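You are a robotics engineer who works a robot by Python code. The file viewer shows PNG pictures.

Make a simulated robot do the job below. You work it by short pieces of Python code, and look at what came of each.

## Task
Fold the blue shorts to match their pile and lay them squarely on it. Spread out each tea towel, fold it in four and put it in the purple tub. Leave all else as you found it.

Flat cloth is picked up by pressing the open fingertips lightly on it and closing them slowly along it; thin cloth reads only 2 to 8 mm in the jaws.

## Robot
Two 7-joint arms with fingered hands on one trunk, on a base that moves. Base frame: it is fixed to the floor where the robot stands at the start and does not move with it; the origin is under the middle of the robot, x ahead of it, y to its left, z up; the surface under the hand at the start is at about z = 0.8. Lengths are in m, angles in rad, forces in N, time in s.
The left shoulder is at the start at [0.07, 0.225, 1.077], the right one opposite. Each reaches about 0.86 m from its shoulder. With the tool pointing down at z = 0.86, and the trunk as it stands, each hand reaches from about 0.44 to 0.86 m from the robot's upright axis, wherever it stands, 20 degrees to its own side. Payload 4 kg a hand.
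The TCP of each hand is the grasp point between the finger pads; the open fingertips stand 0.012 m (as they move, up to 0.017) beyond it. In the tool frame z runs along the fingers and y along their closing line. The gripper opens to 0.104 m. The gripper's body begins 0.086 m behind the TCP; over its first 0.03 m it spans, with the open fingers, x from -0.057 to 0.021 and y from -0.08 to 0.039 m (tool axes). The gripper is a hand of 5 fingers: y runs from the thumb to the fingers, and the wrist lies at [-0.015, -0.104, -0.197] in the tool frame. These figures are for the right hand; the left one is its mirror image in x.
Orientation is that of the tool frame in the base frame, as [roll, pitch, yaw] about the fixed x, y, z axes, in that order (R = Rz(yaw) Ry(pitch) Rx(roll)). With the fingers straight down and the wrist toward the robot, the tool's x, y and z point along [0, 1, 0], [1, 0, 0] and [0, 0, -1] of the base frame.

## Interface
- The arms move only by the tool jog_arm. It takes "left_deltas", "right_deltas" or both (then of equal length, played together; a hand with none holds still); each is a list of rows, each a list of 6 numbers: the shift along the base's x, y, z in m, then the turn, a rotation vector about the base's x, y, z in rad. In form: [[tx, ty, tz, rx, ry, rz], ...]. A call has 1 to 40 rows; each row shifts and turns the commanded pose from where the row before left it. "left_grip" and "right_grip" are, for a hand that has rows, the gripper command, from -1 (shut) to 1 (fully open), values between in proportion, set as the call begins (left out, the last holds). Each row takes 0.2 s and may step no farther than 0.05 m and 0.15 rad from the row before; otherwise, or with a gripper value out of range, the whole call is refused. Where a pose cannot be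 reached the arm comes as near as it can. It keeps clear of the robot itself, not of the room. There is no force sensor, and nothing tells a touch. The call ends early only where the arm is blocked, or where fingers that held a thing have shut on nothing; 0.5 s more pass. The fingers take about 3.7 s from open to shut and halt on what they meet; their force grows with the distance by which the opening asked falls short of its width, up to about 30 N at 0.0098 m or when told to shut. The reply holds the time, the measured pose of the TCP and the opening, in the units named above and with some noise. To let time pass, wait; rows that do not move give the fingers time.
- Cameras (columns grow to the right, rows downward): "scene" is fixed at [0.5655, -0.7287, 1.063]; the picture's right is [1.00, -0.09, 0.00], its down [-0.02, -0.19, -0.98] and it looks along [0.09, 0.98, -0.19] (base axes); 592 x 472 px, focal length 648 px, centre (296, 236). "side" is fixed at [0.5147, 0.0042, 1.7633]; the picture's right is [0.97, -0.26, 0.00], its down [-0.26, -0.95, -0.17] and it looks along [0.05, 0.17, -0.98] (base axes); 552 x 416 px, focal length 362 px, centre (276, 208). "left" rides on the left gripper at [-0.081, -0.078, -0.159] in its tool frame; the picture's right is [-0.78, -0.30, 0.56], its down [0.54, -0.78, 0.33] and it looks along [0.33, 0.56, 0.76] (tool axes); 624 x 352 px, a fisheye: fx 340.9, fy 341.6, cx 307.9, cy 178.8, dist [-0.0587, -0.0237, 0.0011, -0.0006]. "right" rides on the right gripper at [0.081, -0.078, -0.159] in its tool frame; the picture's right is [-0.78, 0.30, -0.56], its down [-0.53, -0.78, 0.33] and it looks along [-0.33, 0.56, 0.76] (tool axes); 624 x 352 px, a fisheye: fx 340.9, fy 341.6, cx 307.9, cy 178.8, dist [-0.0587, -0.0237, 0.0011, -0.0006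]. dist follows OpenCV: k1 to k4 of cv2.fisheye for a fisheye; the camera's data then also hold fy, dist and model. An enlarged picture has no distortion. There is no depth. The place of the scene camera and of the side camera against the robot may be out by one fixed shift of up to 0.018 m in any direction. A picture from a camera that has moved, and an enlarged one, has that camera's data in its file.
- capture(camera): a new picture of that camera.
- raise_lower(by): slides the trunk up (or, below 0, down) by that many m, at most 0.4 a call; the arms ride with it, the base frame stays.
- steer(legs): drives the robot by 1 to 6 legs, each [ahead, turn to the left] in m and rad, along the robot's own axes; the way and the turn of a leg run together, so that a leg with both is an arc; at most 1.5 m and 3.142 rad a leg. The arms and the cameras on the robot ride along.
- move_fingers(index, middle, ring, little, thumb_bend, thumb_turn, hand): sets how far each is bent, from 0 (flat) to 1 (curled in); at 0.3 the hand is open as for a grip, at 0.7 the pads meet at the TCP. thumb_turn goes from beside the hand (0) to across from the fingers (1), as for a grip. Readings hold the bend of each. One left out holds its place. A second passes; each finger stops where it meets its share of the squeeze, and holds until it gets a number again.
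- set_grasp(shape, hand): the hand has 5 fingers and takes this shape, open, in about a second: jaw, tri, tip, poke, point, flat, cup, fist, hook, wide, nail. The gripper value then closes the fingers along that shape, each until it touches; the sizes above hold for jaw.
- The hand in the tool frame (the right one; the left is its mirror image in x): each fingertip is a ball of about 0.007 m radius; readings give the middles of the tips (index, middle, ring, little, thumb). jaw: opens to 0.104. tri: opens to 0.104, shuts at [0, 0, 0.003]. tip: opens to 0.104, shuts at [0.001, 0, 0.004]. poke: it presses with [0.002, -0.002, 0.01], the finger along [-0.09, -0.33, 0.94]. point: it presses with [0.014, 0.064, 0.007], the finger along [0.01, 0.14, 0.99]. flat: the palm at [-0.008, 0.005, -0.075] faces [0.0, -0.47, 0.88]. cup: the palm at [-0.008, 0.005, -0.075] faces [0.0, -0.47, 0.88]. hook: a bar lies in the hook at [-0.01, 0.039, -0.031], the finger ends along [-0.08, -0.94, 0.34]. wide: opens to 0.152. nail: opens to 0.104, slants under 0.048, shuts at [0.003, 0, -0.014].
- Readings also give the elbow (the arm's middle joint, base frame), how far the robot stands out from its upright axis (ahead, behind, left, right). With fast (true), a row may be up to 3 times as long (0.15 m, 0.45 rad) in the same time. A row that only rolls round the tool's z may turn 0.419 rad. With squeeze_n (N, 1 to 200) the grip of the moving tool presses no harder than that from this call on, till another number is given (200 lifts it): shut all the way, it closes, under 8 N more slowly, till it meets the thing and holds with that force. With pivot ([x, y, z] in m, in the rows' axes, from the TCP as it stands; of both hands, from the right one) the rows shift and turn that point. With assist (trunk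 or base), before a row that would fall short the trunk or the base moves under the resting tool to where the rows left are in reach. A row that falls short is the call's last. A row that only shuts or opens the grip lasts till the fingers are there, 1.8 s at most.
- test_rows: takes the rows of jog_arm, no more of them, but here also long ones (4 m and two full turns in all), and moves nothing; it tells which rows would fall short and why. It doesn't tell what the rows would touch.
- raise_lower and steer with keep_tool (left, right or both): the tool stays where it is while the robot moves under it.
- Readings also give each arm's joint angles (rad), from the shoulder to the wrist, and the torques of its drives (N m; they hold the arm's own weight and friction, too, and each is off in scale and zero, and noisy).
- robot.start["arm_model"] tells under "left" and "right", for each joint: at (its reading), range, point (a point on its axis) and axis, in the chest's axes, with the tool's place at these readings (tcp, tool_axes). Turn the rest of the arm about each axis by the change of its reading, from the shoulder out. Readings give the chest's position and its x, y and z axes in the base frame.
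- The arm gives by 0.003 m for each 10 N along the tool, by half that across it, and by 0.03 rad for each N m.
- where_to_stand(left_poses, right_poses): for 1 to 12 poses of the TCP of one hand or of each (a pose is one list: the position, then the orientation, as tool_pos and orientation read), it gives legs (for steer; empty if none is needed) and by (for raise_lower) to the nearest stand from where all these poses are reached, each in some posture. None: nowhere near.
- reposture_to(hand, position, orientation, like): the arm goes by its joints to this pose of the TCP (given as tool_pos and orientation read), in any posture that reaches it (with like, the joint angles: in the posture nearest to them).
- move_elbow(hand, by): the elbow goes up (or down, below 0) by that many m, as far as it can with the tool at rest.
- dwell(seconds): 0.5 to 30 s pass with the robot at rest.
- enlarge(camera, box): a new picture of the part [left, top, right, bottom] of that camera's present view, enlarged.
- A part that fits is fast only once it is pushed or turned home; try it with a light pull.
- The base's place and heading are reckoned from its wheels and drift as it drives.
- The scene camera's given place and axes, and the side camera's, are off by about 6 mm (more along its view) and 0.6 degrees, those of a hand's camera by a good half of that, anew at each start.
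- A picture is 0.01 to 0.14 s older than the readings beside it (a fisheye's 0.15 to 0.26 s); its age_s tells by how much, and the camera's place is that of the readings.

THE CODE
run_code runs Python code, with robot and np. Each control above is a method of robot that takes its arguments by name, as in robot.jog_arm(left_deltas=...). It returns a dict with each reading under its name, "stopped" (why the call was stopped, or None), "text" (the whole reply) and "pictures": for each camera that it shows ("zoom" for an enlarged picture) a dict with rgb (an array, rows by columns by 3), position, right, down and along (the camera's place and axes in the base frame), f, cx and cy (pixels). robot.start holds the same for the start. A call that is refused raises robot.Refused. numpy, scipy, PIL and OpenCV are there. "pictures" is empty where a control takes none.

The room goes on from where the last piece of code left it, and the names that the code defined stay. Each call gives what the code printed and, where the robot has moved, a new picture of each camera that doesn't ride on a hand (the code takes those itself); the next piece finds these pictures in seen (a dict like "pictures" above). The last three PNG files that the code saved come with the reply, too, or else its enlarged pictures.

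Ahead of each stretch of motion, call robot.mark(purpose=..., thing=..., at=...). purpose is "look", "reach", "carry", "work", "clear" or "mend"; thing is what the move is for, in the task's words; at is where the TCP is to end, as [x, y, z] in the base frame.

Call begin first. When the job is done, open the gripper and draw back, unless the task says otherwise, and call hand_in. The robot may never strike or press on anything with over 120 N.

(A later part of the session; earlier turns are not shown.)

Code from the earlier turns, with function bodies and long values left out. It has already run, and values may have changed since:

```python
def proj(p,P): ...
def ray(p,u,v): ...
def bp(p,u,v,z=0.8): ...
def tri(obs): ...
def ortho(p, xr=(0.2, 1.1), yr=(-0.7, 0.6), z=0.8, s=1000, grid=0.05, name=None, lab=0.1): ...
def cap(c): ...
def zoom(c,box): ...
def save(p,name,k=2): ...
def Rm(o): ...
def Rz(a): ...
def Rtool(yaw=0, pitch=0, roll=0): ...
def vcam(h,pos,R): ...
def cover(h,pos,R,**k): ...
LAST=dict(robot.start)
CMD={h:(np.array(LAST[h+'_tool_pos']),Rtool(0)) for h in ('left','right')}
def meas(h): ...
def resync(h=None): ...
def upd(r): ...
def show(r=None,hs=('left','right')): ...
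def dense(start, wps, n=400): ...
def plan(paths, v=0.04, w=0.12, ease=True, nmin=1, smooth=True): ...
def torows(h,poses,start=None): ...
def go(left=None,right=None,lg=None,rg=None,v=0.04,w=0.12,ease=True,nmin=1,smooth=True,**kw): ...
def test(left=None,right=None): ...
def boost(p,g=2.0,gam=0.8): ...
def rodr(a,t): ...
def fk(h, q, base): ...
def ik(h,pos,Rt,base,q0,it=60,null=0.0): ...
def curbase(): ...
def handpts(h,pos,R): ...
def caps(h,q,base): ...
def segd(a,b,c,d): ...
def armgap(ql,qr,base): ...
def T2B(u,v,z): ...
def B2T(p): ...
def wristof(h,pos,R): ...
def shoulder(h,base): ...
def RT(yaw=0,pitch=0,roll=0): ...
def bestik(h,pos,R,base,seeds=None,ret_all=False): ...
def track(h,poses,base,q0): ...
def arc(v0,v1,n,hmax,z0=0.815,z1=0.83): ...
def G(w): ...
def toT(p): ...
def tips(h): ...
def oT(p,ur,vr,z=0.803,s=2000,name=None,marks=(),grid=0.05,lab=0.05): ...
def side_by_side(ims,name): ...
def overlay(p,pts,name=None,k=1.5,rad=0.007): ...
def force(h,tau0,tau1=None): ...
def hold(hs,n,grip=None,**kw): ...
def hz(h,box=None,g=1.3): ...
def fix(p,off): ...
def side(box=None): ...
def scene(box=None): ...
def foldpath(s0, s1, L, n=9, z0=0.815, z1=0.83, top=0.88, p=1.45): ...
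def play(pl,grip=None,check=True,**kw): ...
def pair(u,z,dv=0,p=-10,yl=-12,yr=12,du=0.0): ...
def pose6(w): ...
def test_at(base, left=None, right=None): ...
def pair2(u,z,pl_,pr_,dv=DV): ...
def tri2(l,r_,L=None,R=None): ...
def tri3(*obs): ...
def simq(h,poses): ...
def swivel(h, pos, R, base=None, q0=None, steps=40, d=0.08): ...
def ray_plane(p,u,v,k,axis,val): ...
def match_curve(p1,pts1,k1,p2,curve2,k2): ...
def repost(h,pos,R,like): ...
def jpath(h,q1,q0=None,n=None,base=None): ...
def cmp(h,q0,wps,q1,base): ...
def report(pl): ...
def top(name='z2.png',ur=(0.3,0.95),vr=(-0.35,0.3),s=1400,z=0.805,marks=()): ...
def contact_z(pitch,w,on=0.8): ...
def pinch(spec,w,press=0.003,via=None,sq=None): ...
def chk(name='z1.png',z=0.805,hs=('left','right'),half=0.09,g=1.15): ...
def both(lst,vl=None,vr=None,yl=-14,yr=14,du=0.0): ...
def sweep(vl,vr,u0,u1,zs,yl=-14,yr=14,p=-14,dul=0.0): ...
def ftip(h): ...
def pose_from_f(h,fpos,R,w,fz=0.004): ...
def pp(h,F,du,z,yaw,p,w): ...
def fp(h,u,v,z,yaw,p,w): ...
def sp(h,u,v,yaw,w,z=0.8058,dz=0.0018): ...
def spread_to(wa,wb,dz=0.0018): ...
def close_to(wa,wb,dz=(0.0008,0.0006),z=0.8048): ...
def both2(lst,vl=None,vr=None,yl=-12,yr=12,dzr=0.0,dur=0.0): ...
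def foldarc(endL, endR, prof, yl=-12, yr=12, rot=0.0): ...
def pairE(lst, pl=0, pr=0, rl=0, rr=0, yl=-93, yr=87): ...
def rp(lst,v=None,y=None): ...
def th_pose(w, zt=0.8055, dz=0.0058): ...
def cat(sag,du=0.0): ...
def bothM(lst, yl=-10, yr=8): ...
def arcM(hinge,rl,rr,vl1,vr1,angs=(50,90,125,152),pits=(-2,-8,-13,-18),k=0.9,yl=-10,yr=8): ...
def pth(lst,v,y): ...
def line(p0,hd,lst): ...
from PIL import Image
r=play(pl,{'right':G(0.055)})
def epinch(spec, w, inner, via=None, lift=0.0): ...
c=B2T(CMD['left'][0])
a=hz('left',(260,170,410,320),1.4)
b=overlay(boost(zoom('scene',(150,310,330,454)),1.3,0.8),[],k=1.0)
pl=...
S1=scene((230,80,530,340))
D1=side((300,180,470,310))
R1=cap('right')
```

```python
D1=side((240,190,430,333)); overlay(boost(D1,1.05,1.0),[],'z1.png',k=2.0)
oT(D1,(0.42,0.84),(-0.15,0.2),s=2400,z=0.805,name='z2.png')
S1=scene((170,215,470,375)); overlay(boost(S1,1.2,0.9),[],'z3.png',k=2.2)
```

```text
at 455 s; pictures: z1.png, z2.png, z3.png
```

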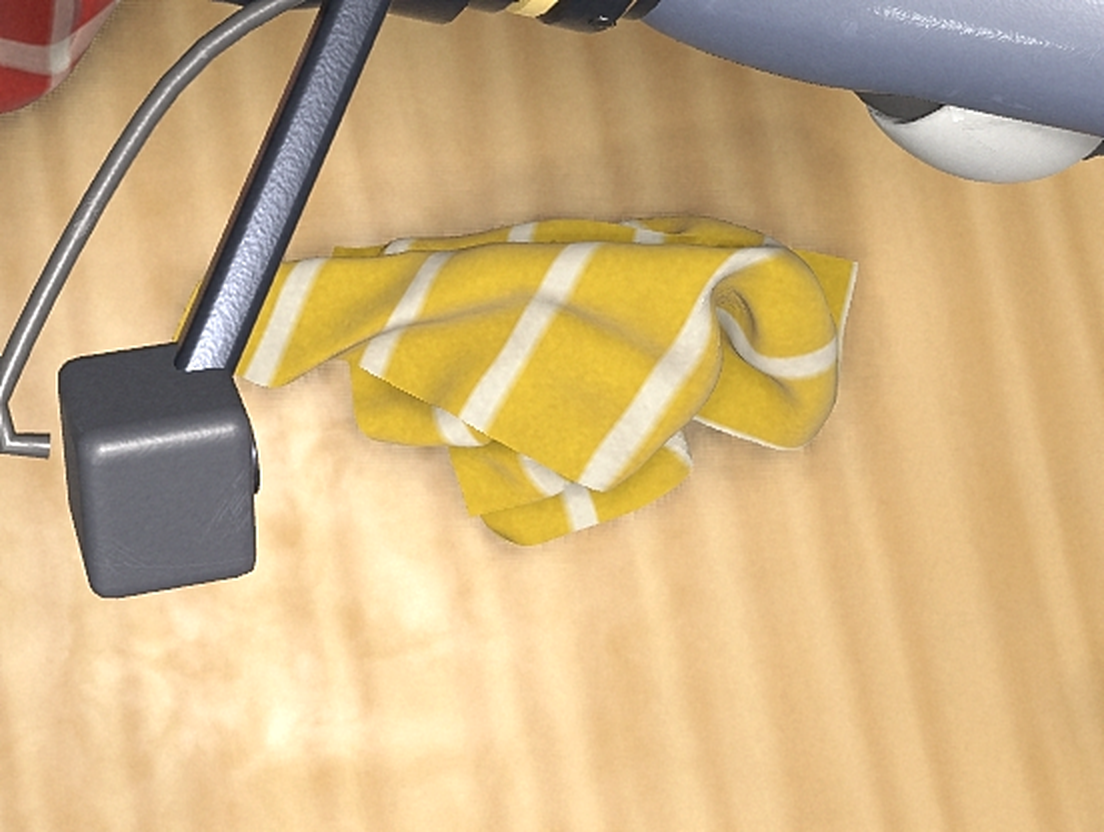

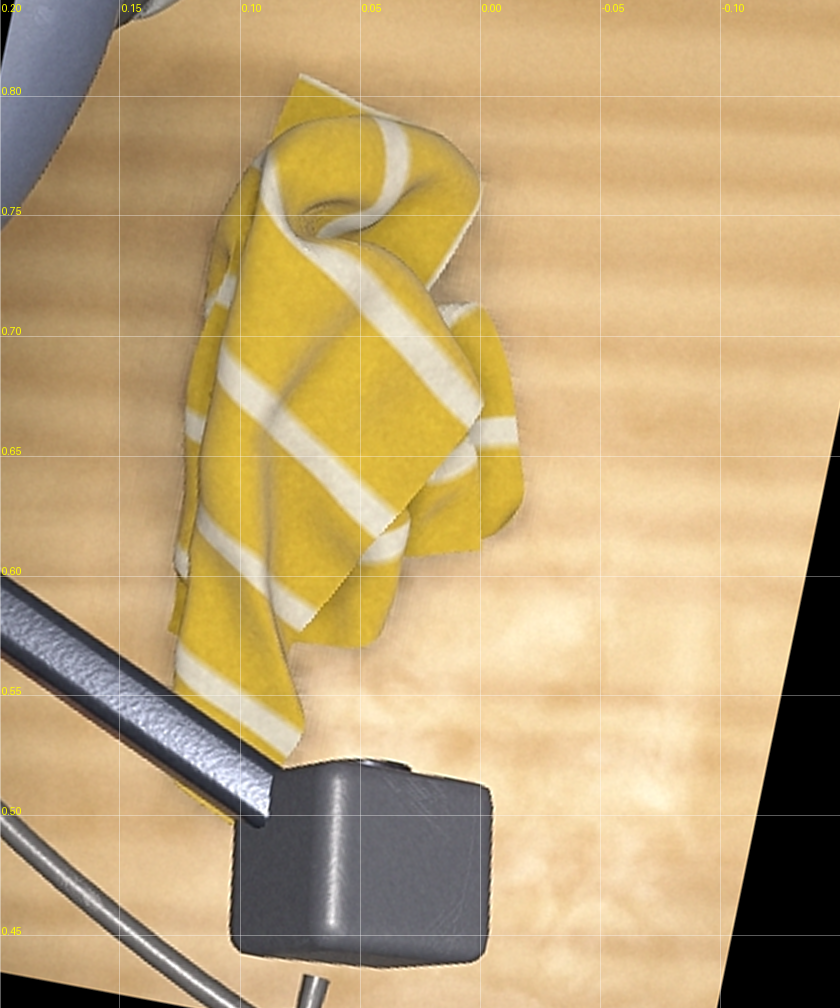

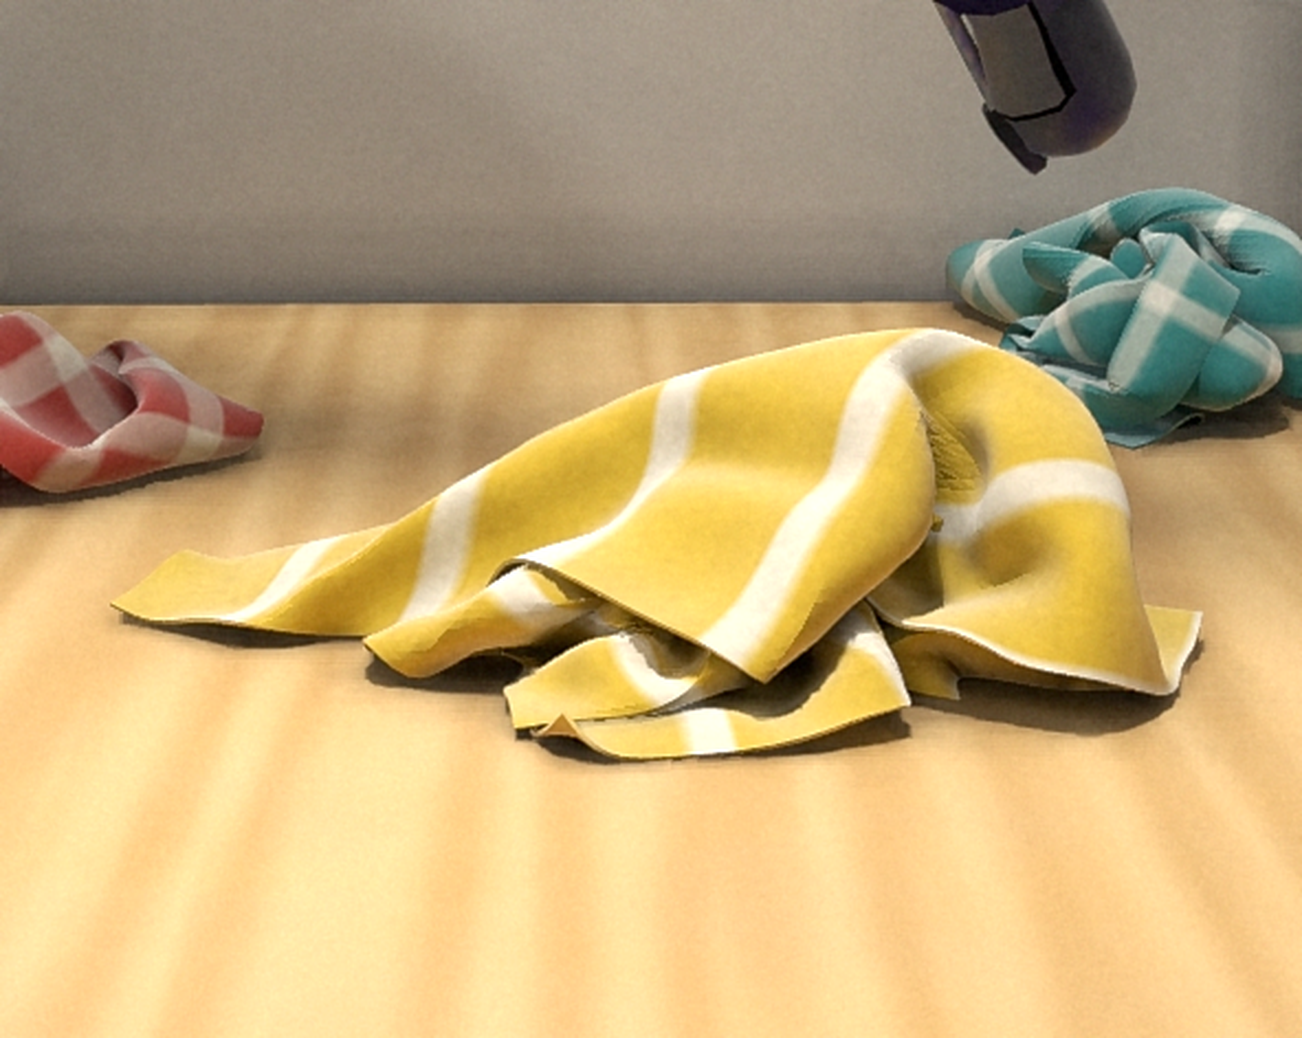

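```python
S2=scene((180,280,300,352)); overlay(boost(S2,1.2,0.9),[],'z3.png',k=2.0)
print(ray_plane(S1,110,603,2.2,2,0.805),ray_plane(S1,185,550,2.2,2,0.81),ray_plane(S1,240,622,2.2,2,0.803))
L1=cap('left'); overlay(boost(L1,1.1,0.9),[],'z1.png',k=1.6)
b=curbase()
for yaw in (-128,-110,-90,-60,-30,0,30,52):
    for pos in [(0.52,0.09,0.812)]:
        pl=plan({'left':[(T2B(0.62,0.1,1.15),RT((yaw-22)/2,20)),(T2B(pos[0],pos[1],0.9),RT(yaw,0)),(T2B(*pos),RT(yaw,0))]}); print(yaw,end=' '); report(pl)
```

```text
[0.49689916 0.10460832 0.805     ] [0.51547051 0.14138228 0.81      ] [0.53622288 0.09187348 0.803     ]
-128 left 20 rows; ikerr 0.0001 elbow end [0.32 0.29 1.09] minz 1.09 max v 0.36 wrist minz 1.01 q end [ 0.59  0.78 -0.93  1.43  1.6  -1.49 -1.83] margin [1.64 1.19 1.63 0.57 0.83 0.41 1.17] max step 0.21
-110 left 18 rows; ikerr 0.0001 elbow end [0.3  0.31 1.09] minz 1.09 max v 0.37 wrist minz 1.01 q end [ 0.51  0.87 -0.89  1.52  1.63 -1.29 -1.6 ] margin [1.65 1.27 1.67 0.56 0.88 0.63 1.4 ] max step 0.2
-90 left 18 rows; ikerr 0.0 elbow end [0.27 0.33 1.11] minz 1.11 max v 0.38 wrist minz 1.01 q end [ 0.43  0.96 -0.88  1.63  1.62 -1.03 -1.3 ] margin [1.58 1.33 1.69 0.54 0.97 0.89 1.7 ] max step 0.16
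-60 left 18 rows; ikerr 0.0 elbow end [0.25 0.35 1.13] minz 1.13 max v 0.39 wrist minz 1.01 q end [ 0.37  1.09 -0.97  1.81  1.34 -0.62 -0.61] margin [1.52 1.19 1.59 0.38 1.29 0.9  2.39] max step 0.09
-30 left 18 rows; ikerr 0.0 elbow end [0.24 0.36 1.13] minz 1.13 max v 0.39 wrist minz 1.01 q end [ 0.29  1.11 -1.    1.97  0.52 -0.61  0.53] margin [1.44 1.18 1.57 0.21 1.68 0.89 2.42] max step 0.09
0 left 18 rows; ikerr 0.0 elbow end [0.24 0.34 1.11] minz 1.11 max v 0.38 wrist minz 1.01 q end [ 0.28  1.02 -1.05  2.05  0.11 -1.    1.25] margin [1.44 1.29 1.52 0.1  1.85 0.83 1.75] max step 0.1
30 left 18 rows; ikerr 0.0 elbow end [0.27 0.31 1.08] minz 1.08 max v 0.36 wrist minz 1.01 q end [ 0.38  0.88 -1.14  2.04  0.04 -1.45  1.7 ] margin [1.53 1.28 1.42 0.08 1.87 0.34 1.3 ] max step 0.1
52 left 18 rows; ikerr 0.0 elbow end [0.29 0.28 1.06] minz 1.06 max v 0.35 wrist minz 1.01 q end [ 0.42  0.75 -1.14  1.97  0.1  -1.73  1.97] margin [1.57 1.15 1.43 0.12 1.89 0.03 1.03] max step 0.11
at 455 s; pictures: z3.png, z1.png
```

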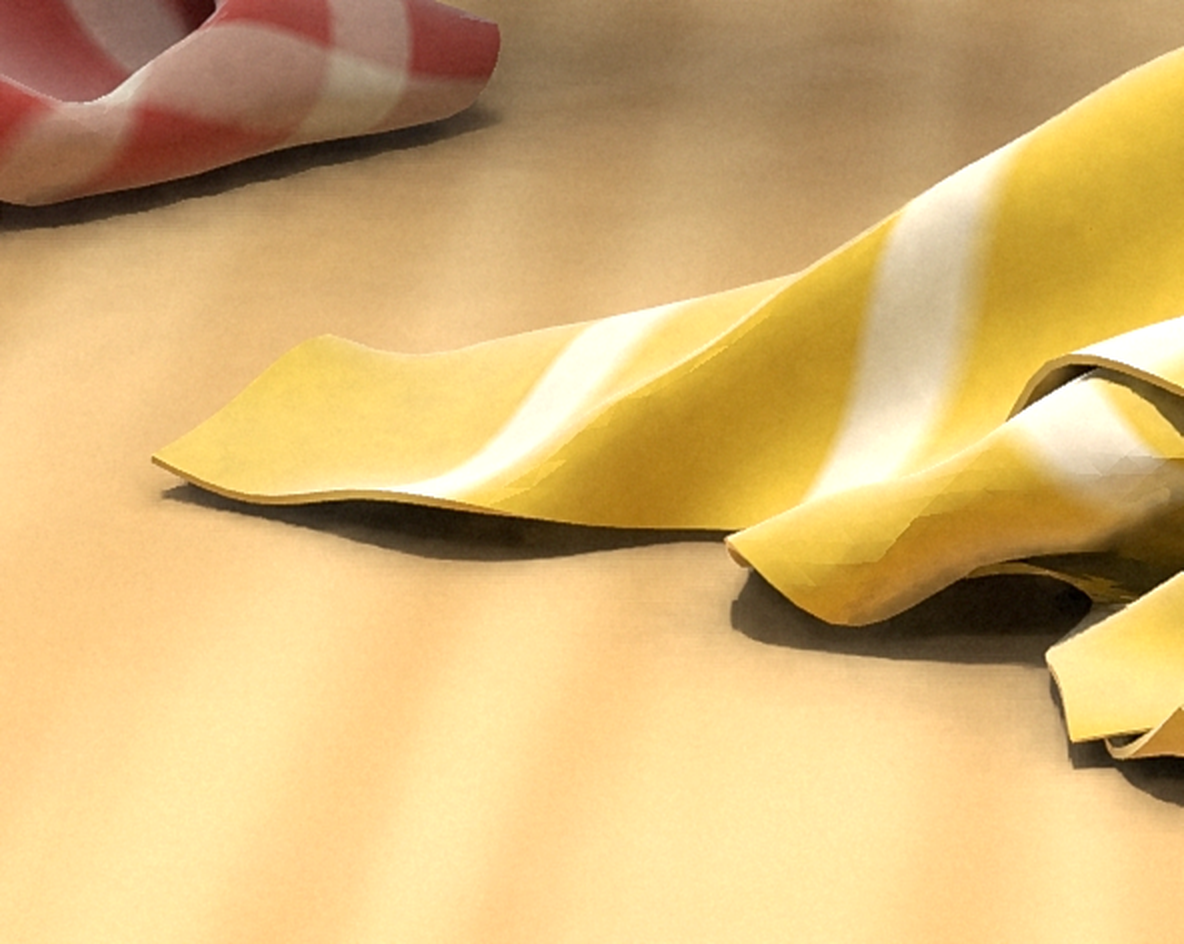

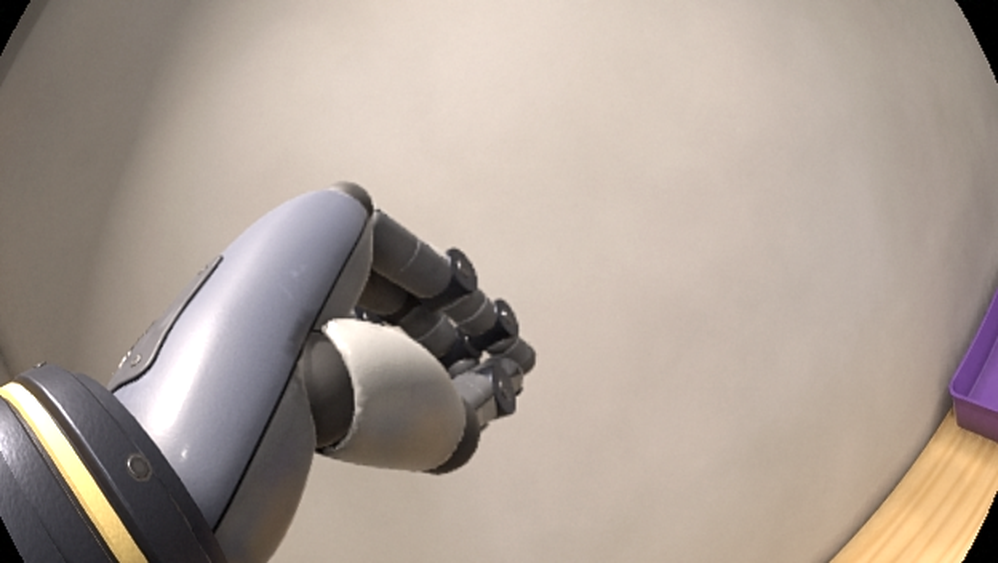

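```python
pre=fp('left',0.535,0.126,0.84,42,1.5,0.045); print(B2T(pre[0]))
pl=plan({'left':[(T2B(0.61,0.08,1.12),RT(-2,20)),(T2B(0.53,0.10,0.93),RT(25,5)),pre]},v=0.048,w=0.14); report(pl)
robot.mark(purpose='mend',thing='yellow tea towel corner',at=[float(x) for x in pre[0]])
play(pl,{'left':G(0.045)}); print([B2T(t).round(4) for t in tips('left')[[0,1,4]]]); show(hs=('left',))
chk('z1.png',hs=('left',),half=0.07)
overlay(boost(zoom('scene',(170,265,290,355)),1.2,0.9),[],'z2.png',k=1.5)
```

```text
[0.51474667 0.10426517 0.84322641]
left 15 rows; ikerr 0.0 elbow end [0.26 0.31 1.07] minz 1.07 max v 0.36 wrist minz 1.04 q end [ 0.34  0.85 -1.03  2.11  0.05 -1.67  1.79] margin [1.49 1.25 1.53 0.08 1.88 0.34 1.21] max step 0.11
[array([0.5414, 0.1212, 0.8397]), array([0.5288, 0.1332, 0.8399]), array([0.4909, 0.0854, 0.8397])]
t 458.7 stopped: None base [0.0964, -0.1605, -0.067] chest z 1.2849
  left [0.5199 0.0739 0.8432] err [-0.3  1.3 -0. ] 0.2deg w 0.0442 q [0.342, 0.855, -1.045, 2.114, 0.049, -1.67, 1.796] elb [0.283, 0.291, 1.072]
at 459 s; pictures: scene, side, z1.png, z2.png
```

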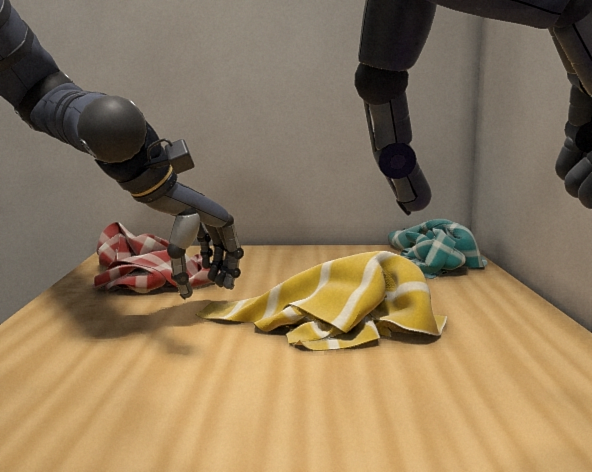

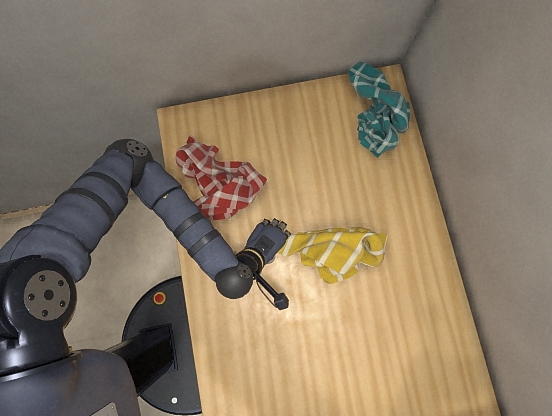

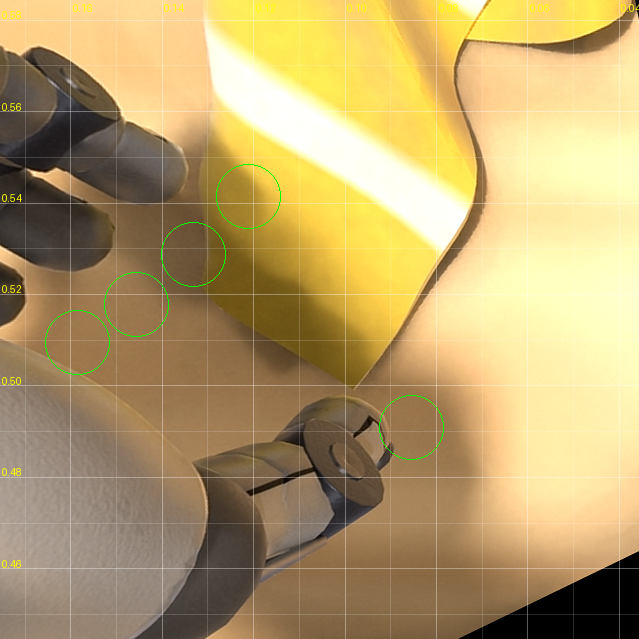

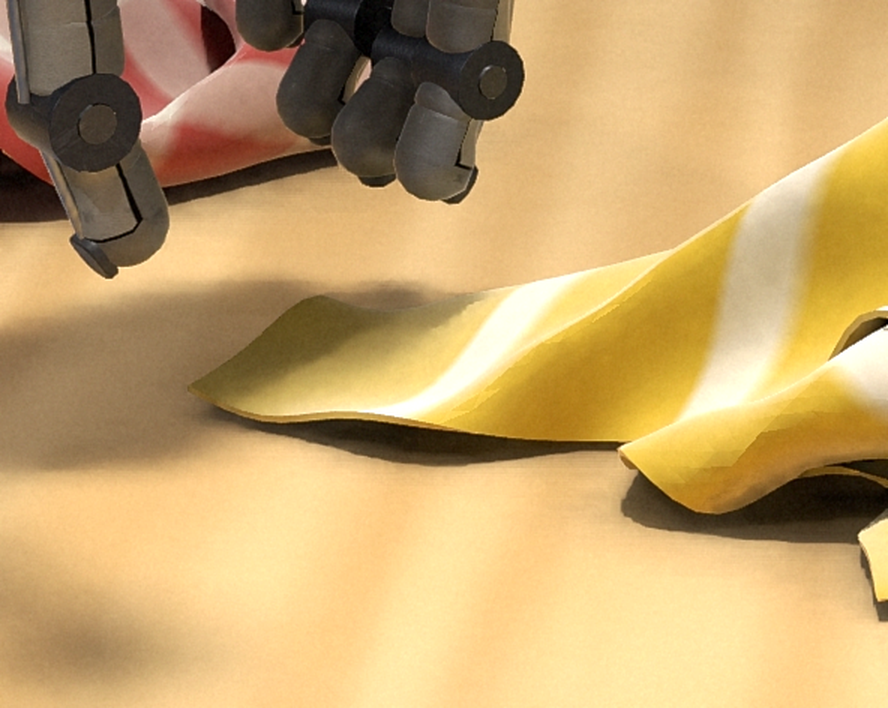

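```python
robot.mark(purpose='reach',thing='yellow tea towel corner',at=[float(x) for x in T2B(0.54,0.108,0.812)])
epinch({'left':(0.547,0.1125,0.8115,37,2.5)},0.045,{'left':'f'})
i1=hz('left',(280,190,390,300),1.5); b=overlay(boost(zoom('scene',(180,270,280,350)),1.5,0.8),[],k=1.0)
side_by_side([i1,b],'z1.png'); print(LAST['left_fingertips'])
```

```text
left give 1.9 3.1 thumb y -0.0115 index y 0.0065 middle y 0.0018 w 0.0
[[-0.0059, 0.0065, 0.006], [0.011, 0.0018, 0.0056], [0.028, 0.0005, -0.0005], [0.0429, 0.0022, -0.0122], [0.0, -0.0115, 0.0042]]
at 462 s; pictures: scene, side, z1.png
```

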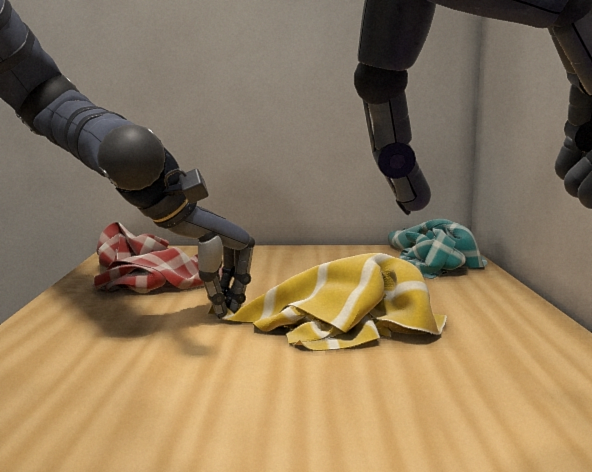

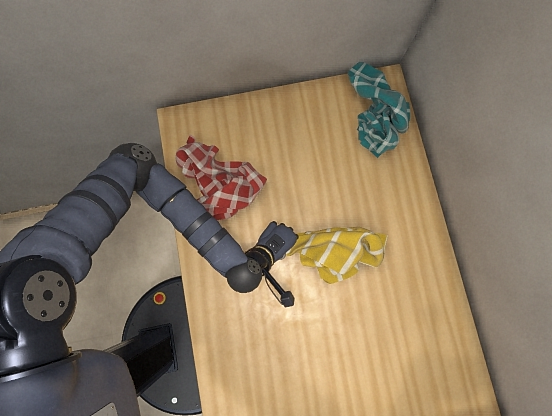

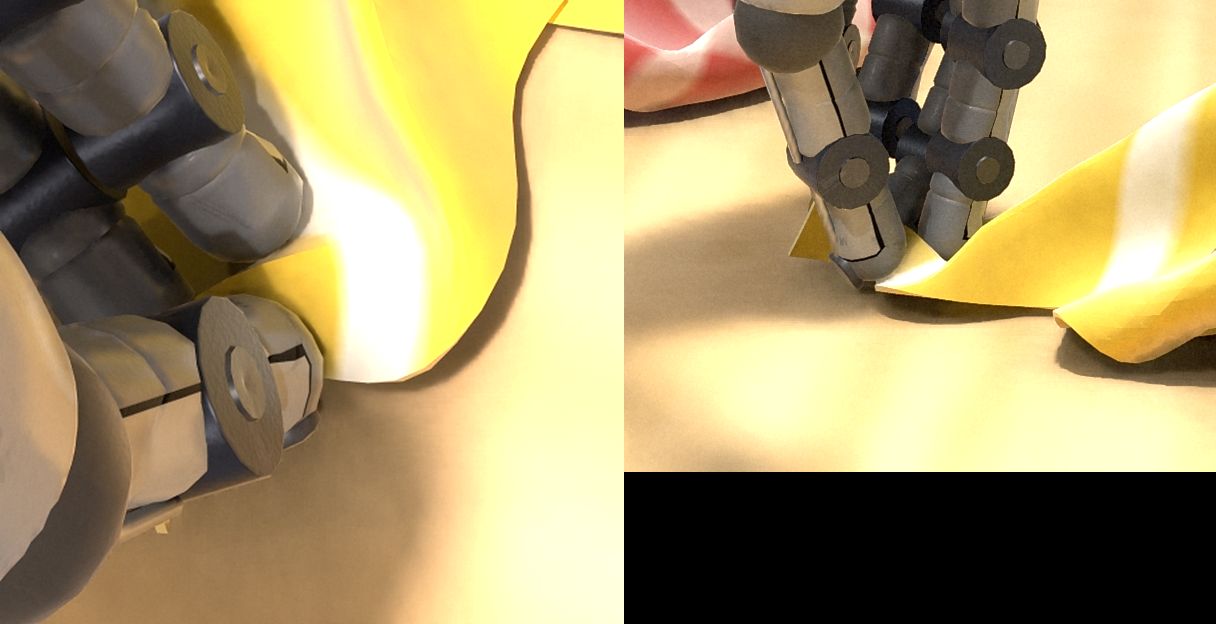

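```python
pl=plan({'left':[(T2B(0.545,0.105,0.87),RT(30,5)),(T2B(0.60,0.09,1.02),RT(5,15)),(T2B(0.66,0.07,1.2),RT(-25,30)),(T2B(0.70,0.06,1.41),RT(-48,42,15))]},v=0.03,w=0.1); report(pl)
robot.mark(purpose='carry',thing='yellow tea towel',at=[float(x) for x in pl['left'][-1][0]])
play(pl); r=robot.dwell(seconds=0.8); upd(r); show(hs=('left',)); print(LAST['left_fingertips'],LAST['left_gripper_width'])
S1=scene((230,80,530,340)); D1=side((300,170,470,300))
overlay(boost(S1,1.3,0.85),[],'z1.png',k=1.6); overlay(boost(D1,1.1,0.9),[],'z2.png',k=1.6)
```

```text
left 22 rows; ikerr 0.0 elbow end [0.36 0.34 1.27] minz 1.07 max v 0.38 wrist minz 1.02 q end [ 1.42  1.01 -0.7   1.81  1.45 -0.93 -0.02] margin [1.52 1.25 1.5  0.18 1.41 0.47 1.3 ] max step 0.14
STOPPED stopped in row 3 (left hand): the arm was blocked; the commanded pose is now the measured one ['left']
time: 462.9
left_tool_pos: [0.5468, 0.0727, 0.8245]
left_orientation: [3.082, 0.002, 2.131]
left_gripper_width: 0.0
left_shape: jaw
left_bend: [0.67, 0.71, 0.72, 0.72, 0.7, 1.0]
left_fingertips: [[-0.0111, 0.0047, 0.0052], [0.0113, -0.0002, 0.0038], [0.0278, -0.0012, -0.0003], [0.0429, 0.0022, -0.0122], [-0.0018, -0.0051, 0.0032]]
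left_joint angles: [0.368, 0.848, -1.075, 2.016, 0.01, -1.518, 1.72
t 462.9 stopped: stopped in row 3 (left hand): the arm was blocked; the commanded pose is now the measured one base [0.0964, -0.1605, -0.067] chest z 1.2847
  left [0.5468 0.0727 0.8245] err [-155.6   55.5 -585.5] 86.0deg w 0.0 q [0.368, 0.848, -1.075, 2.016, 0.01, -1.518, 1.723] elb [0.288, 0.289, 1.072]
  right [ 0.6732 -0.4399  1.0292] err [-1.1  2.1 -0.8] 0.3deg w 0.0548 q [1.62, 1.087, -1.939, 1.936, 0.625, -0.691, 1.637] elb [0.303, -0.684, 1.286]
Traceback (most recent call last):
  File "code179", line 3, in <module>
    play(pl); r=robot.dwell(seconds=0.8); upd(r); show(hs=('left',)); print(LAST['left_fingertips'],LAST['left_gripper_width'])
    ~~~~^^^^
  File "code36", line 20, in play
    raise RuntimeError('move ended short')
RuntimeError: move ended short
at 463 s; pictures: scene, side
```

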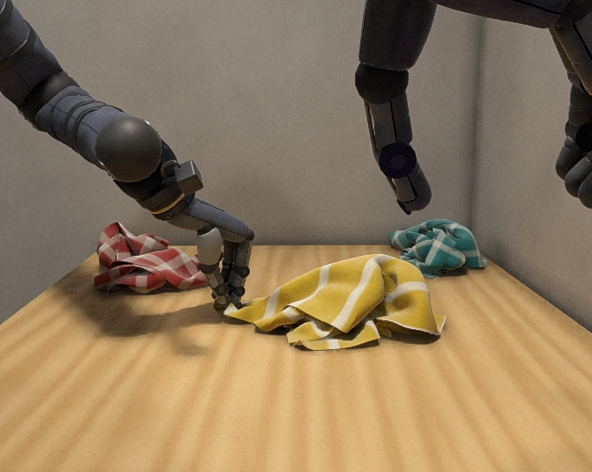

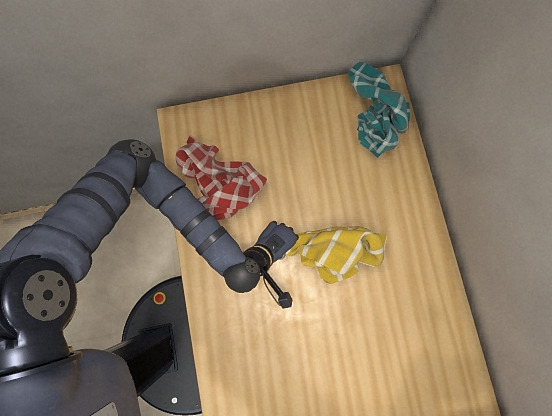

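```python
print(LAST['text'])
i1=hz('left',(280,190,390,300),1.5); b=overlay(boost(zoom('scene',(180,260,280,340)),1.5,0.8),[],k=1.0)
side_by_side([i1,b],'z1.png')
print([ (B2T(p).round(3)) for p,R in pl['left'][:5]])
```

```text
time: 462.9
left_tool_pos: [0.5468, 0.0727, 0.8245]
left_orientation: [3.082, 0.002, 2.131]
left_gripper_width: 0.0
left_shape: jaw
left_bend: [0.67, 0.71, 0.72, 0.72, 0.7, 1.0]
left_fingertips: [[-0.0111, 0.0047, 0.0052], [0.0113, -0.0002, 0.0038], [0.0278, -0.0012, -0.0003], [0.0429, 0.0022, -0.0122], [-0.0018, -0.0051, 0.0032]]
left_joint angles: [0.368, 0.848, -1.075, 2.016, 0.01, -1.518, 1.723]
left_joint torques: [8.28, 5.7, 4.02, 4.4, -0.74, -0.12, 0.08]
left_elbow: [0.288, 0.289, 1.072]
right_tool_pos: [0.6732, -0.4399, 1.0292]
right_orientation: [2.96, -0.342, 1.395]
right_gripper_width: 0.0548
right_shape: jaw
right_bend: [0.49, 0.49, 0.49, 0.49, 0.49, 1.0]
right_fingertips: [[0.0049, 0.0352, 0.0038], [-0.012, 0.0345, 0.0038], [-0.0275, 0.035, 0.0001], [-0.0429, 0.0364, -0.0113], [0.0001, -0.0369, 0.0035]]
right_joint angles: [1.62, 1.087, -1.939, 1.936, 0.625, -0.691, 1.637]
right_joint torques: [13.29, -1.31, 7.09, -0.01, -0.62, 0.26, -0.1]
right_elbow: [0.303, -0.684, 1.286]
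left joints allow a turn about the tool's z of: [1.396, -1.396]
trunk travel left (down, up): [-0.78, 0.16]
robot x, y, heading: [0.0964, -0.1605, -0.067]
stands out: [0.65, 0.27, 0.54, 0.58]
chest position: [0.0968, -0.1606, 1.2847]
chest axes: [[0.9979, -0.0643, -0.0001], [0.0643, 0.9979, 0.0], [0.0001, 0.0, 1.0]]
stopped in row 3 (left hand): the arm was blocked; the commanded pose is now the measured one
[array([0.542, 0.105, 0.828]), array([0.544, 0.105, 0.858]), array([0.548, 0.105, 0.887]), array([0.556, 0.103, 0.916]), array([0.567, 0.1  , 0.943])]
at 463 s; pictures: z1.png
```

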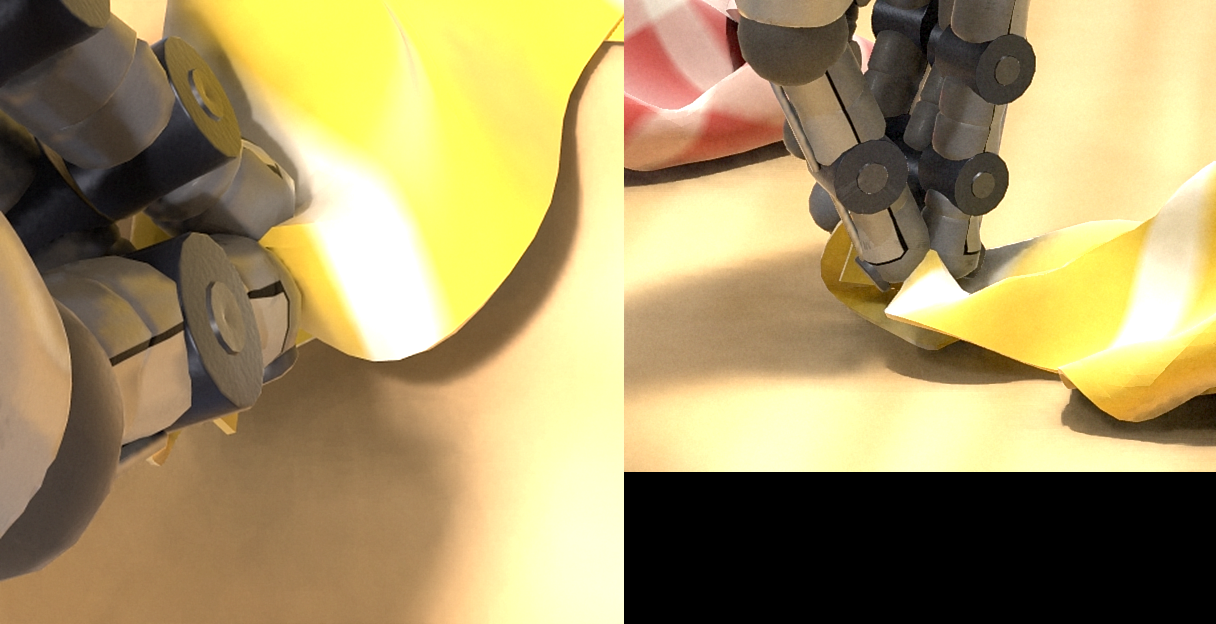

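```python
c=B2T(CMD['left'][0]); print(c)
go(left=[(T2B(c[0]+0.012,c[1],0.875),RT(30,5))],v=0.012)
show(hs=('left',)); print(LAST['left_fingertips'],LAST['left_gripper_width'],LAST['left_joint torques'])
i1=hz('left',(260,170,410,320),1.4); b=overlay(boost(zoom('scene',(170,220,320,340)),1.3,0.8),[],k=1.0)
side_by_side([i1,b],'z1.png')
```

```text
[0.54134188 0.10594574 0.8245    ]
t 464.9 stopped: None base [0.0964, -0.1605, -0.067] chest z 1.2847
  left [0.5581 0.0722 0.875 ] err [-0.7  0.2  0. ] 0.3deg w 0.0 q [0.424, 0.908, -1.035, 2.131, 0.077, -1.545, 1.609] elb [0.295, 0.302, 1.091]
[[-0.0032, 0.0071, 0.0054], [0.0113, -0.0002, 0.0038], [0.0278, -0.0012, -0.0003], [0.0429, 0.0022, -0.0122], [-0.0003, -0.0041, 0.003]] 0.0 [9.69, 6.1, 5.18, 4.16, -0.62, -0.11, -0.03]
at 465 s; pictures: scene, side, z1.png
```

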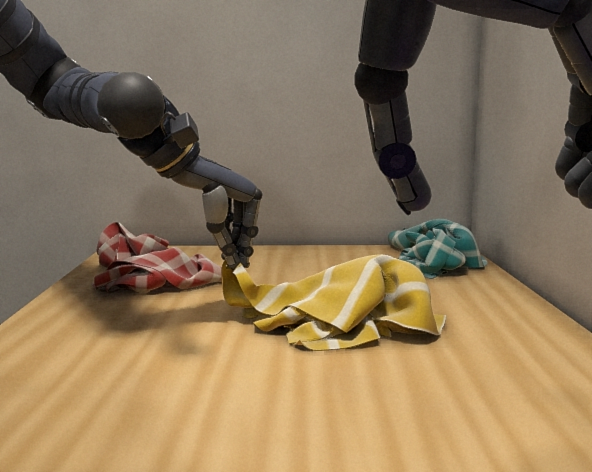

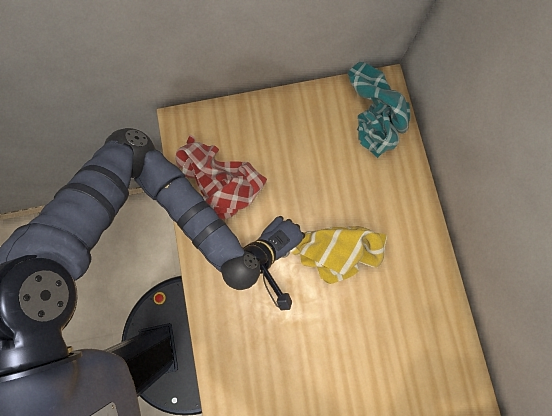

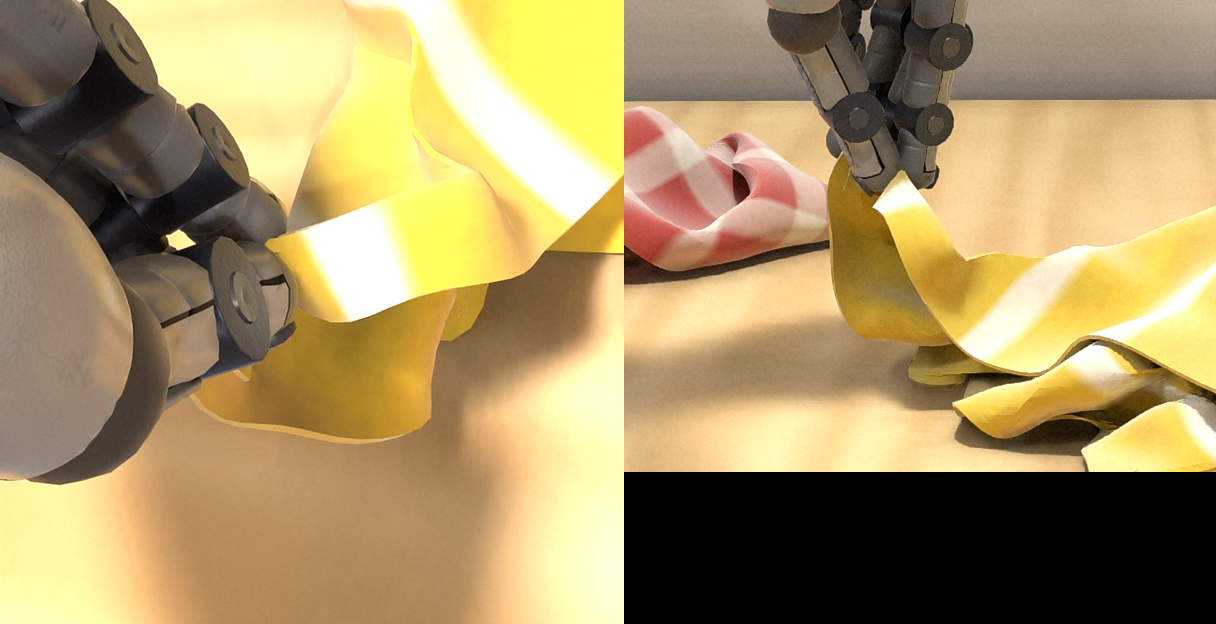

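```python
pl=plan({'left':[(T2B(0.62,0.095,0.95),RT(15,9)),(T2B(0.675,0.08,1.08),RT(-5,18)),(T2B(0.70,0.07,1.24),RT(-27,30)),(T2B(0.71,0.06,1.41),RT(-48,42,15))]},v=0.03,w=0.1); report(pl)
play(pl); r=robot.dwell(seconds=0.8); upd(r); show(hs=('left',)); print(LAST['left_fingertips'],LAST['left_gripper_width'])
S1=scene((230,80,530,340)); D1=side((300,170,470,300))
overlay(boost(S1,1.3,0.85),[],'z1.png',k=1.6); overlay(boost(D1,1.1,0.9),[],'z2.png',k=1.6); hz('left').save('z3.png')
```

```text
left 21 rows; ikerr 0.0002 elbow end [0.37 0.34 1.27] minz 1.1 max v 0.36 wrist minz 1.07 q end [ 1.41  0.97 -0.67  1.78  1.44 -0.95 -0.04] margin [1.56 1.32 1.54 0.38 1.42 0.49 1.44] max step 0.12
t 470.7 stopped: None base [0.0964, -0.1605, -0.067] chest z 1.2843
  left [0.7126 0.0165 1.4097] err [ 0.3 -0.  -0.3] 0.3deg w 0.0 q [1.415, 0.972, -0.679, 1.778, 1.435, -0.951, -0.04] elb [0.394, 0.312, 1.269]
[[-0.0032, 0.0071, 0.0054], [0.0113, -0.0002, 0.0038], [0.0278, -0.0012, -0.0003], [0.0429, 0.0022, -0.0122], [-0.0002, -0.0052, 0.0031]] 0.0
at 472 s; pictures: scene, side, z1.png, z2.png, z3.png
```

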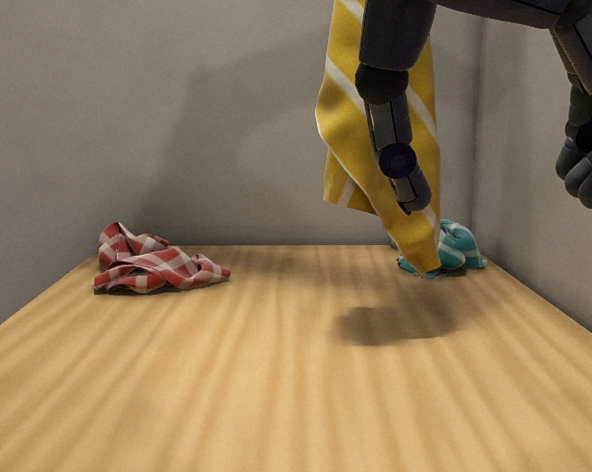

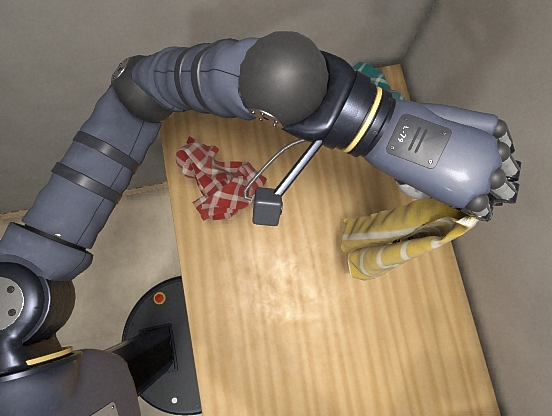

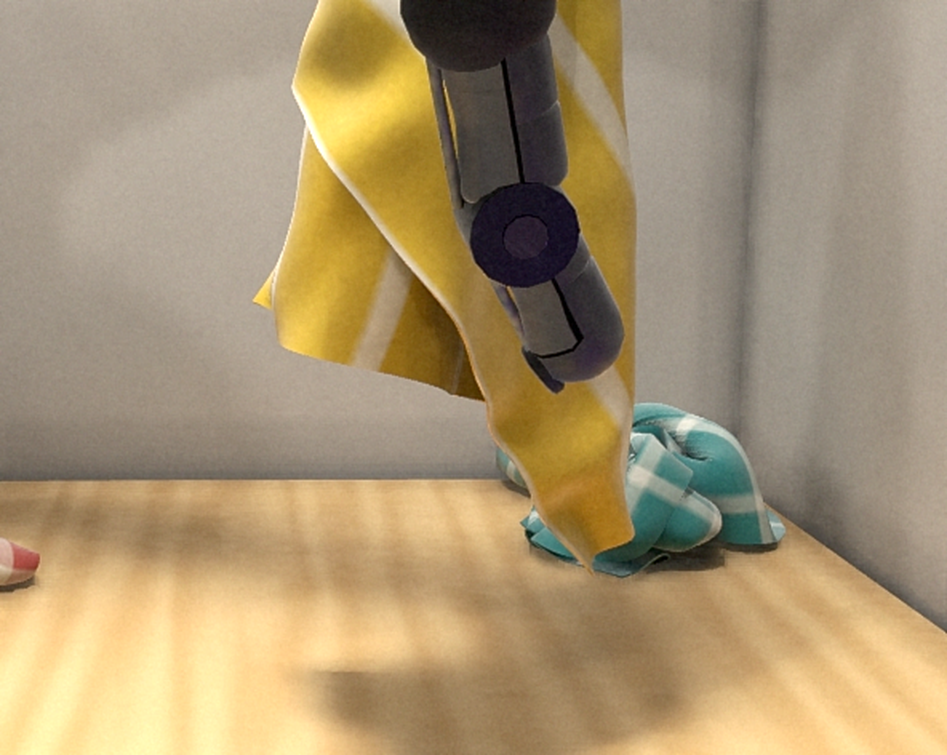

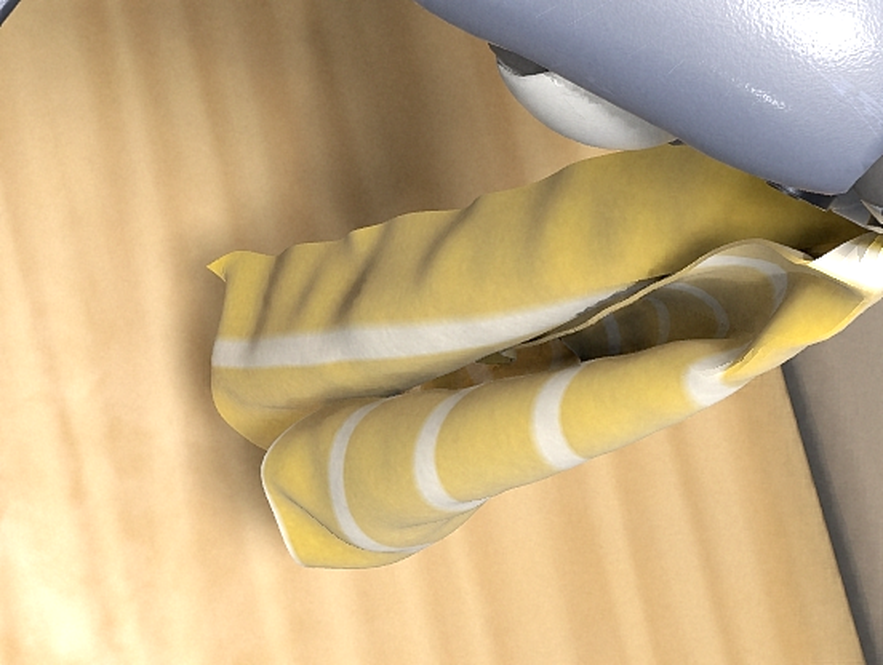

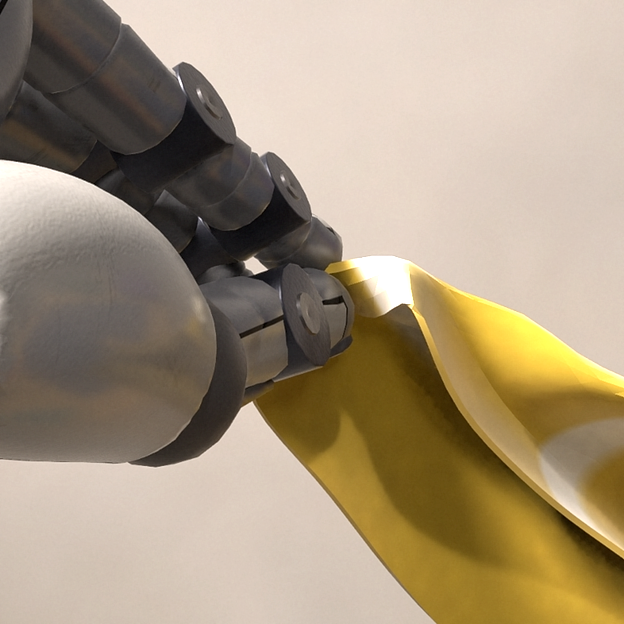

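```python
print('corner',tri3((S1,254,301,1.6),(D1,208,266,1.6)))
print('edge near corner',tri3((S1,275,265,1.6),(D1,240,252,1.6)))
print('low fold',tri3((S1,280,345,1.6),(D1,212,385,1.6)))
print('short lobe',tri3((S1,294,88,1.6),(D1,300,565,1.6)))
print('TCP',B2T(meas('left')[0]))
S2=scene((295,140,375,220)); D2=side((332,205,382,255))
side_by_side([overlay(boost(S2,1.3,0.85),[],k=1.2),overlay(boost(D2,1.1,0.9),[],k=1.3)],'z1.png')
```

```text
corner (array([0.648, 0.118, 0.973]), array([0.0107, 0.0107]))
edge near corner (array([0.658, 0.12 , 0.989]), array([0.0119, 0.0119]))
low fold (array([0.648, 0.069, 0.959]), array([0.0026, 0.0026]))
short lobe (array([ 0.647, -0.006,  1.062]), array([0.001, 0.001]))
TCP [0.71026356 0.05997241 1.4097    ]
at 476 s; pictures: z1.png
```

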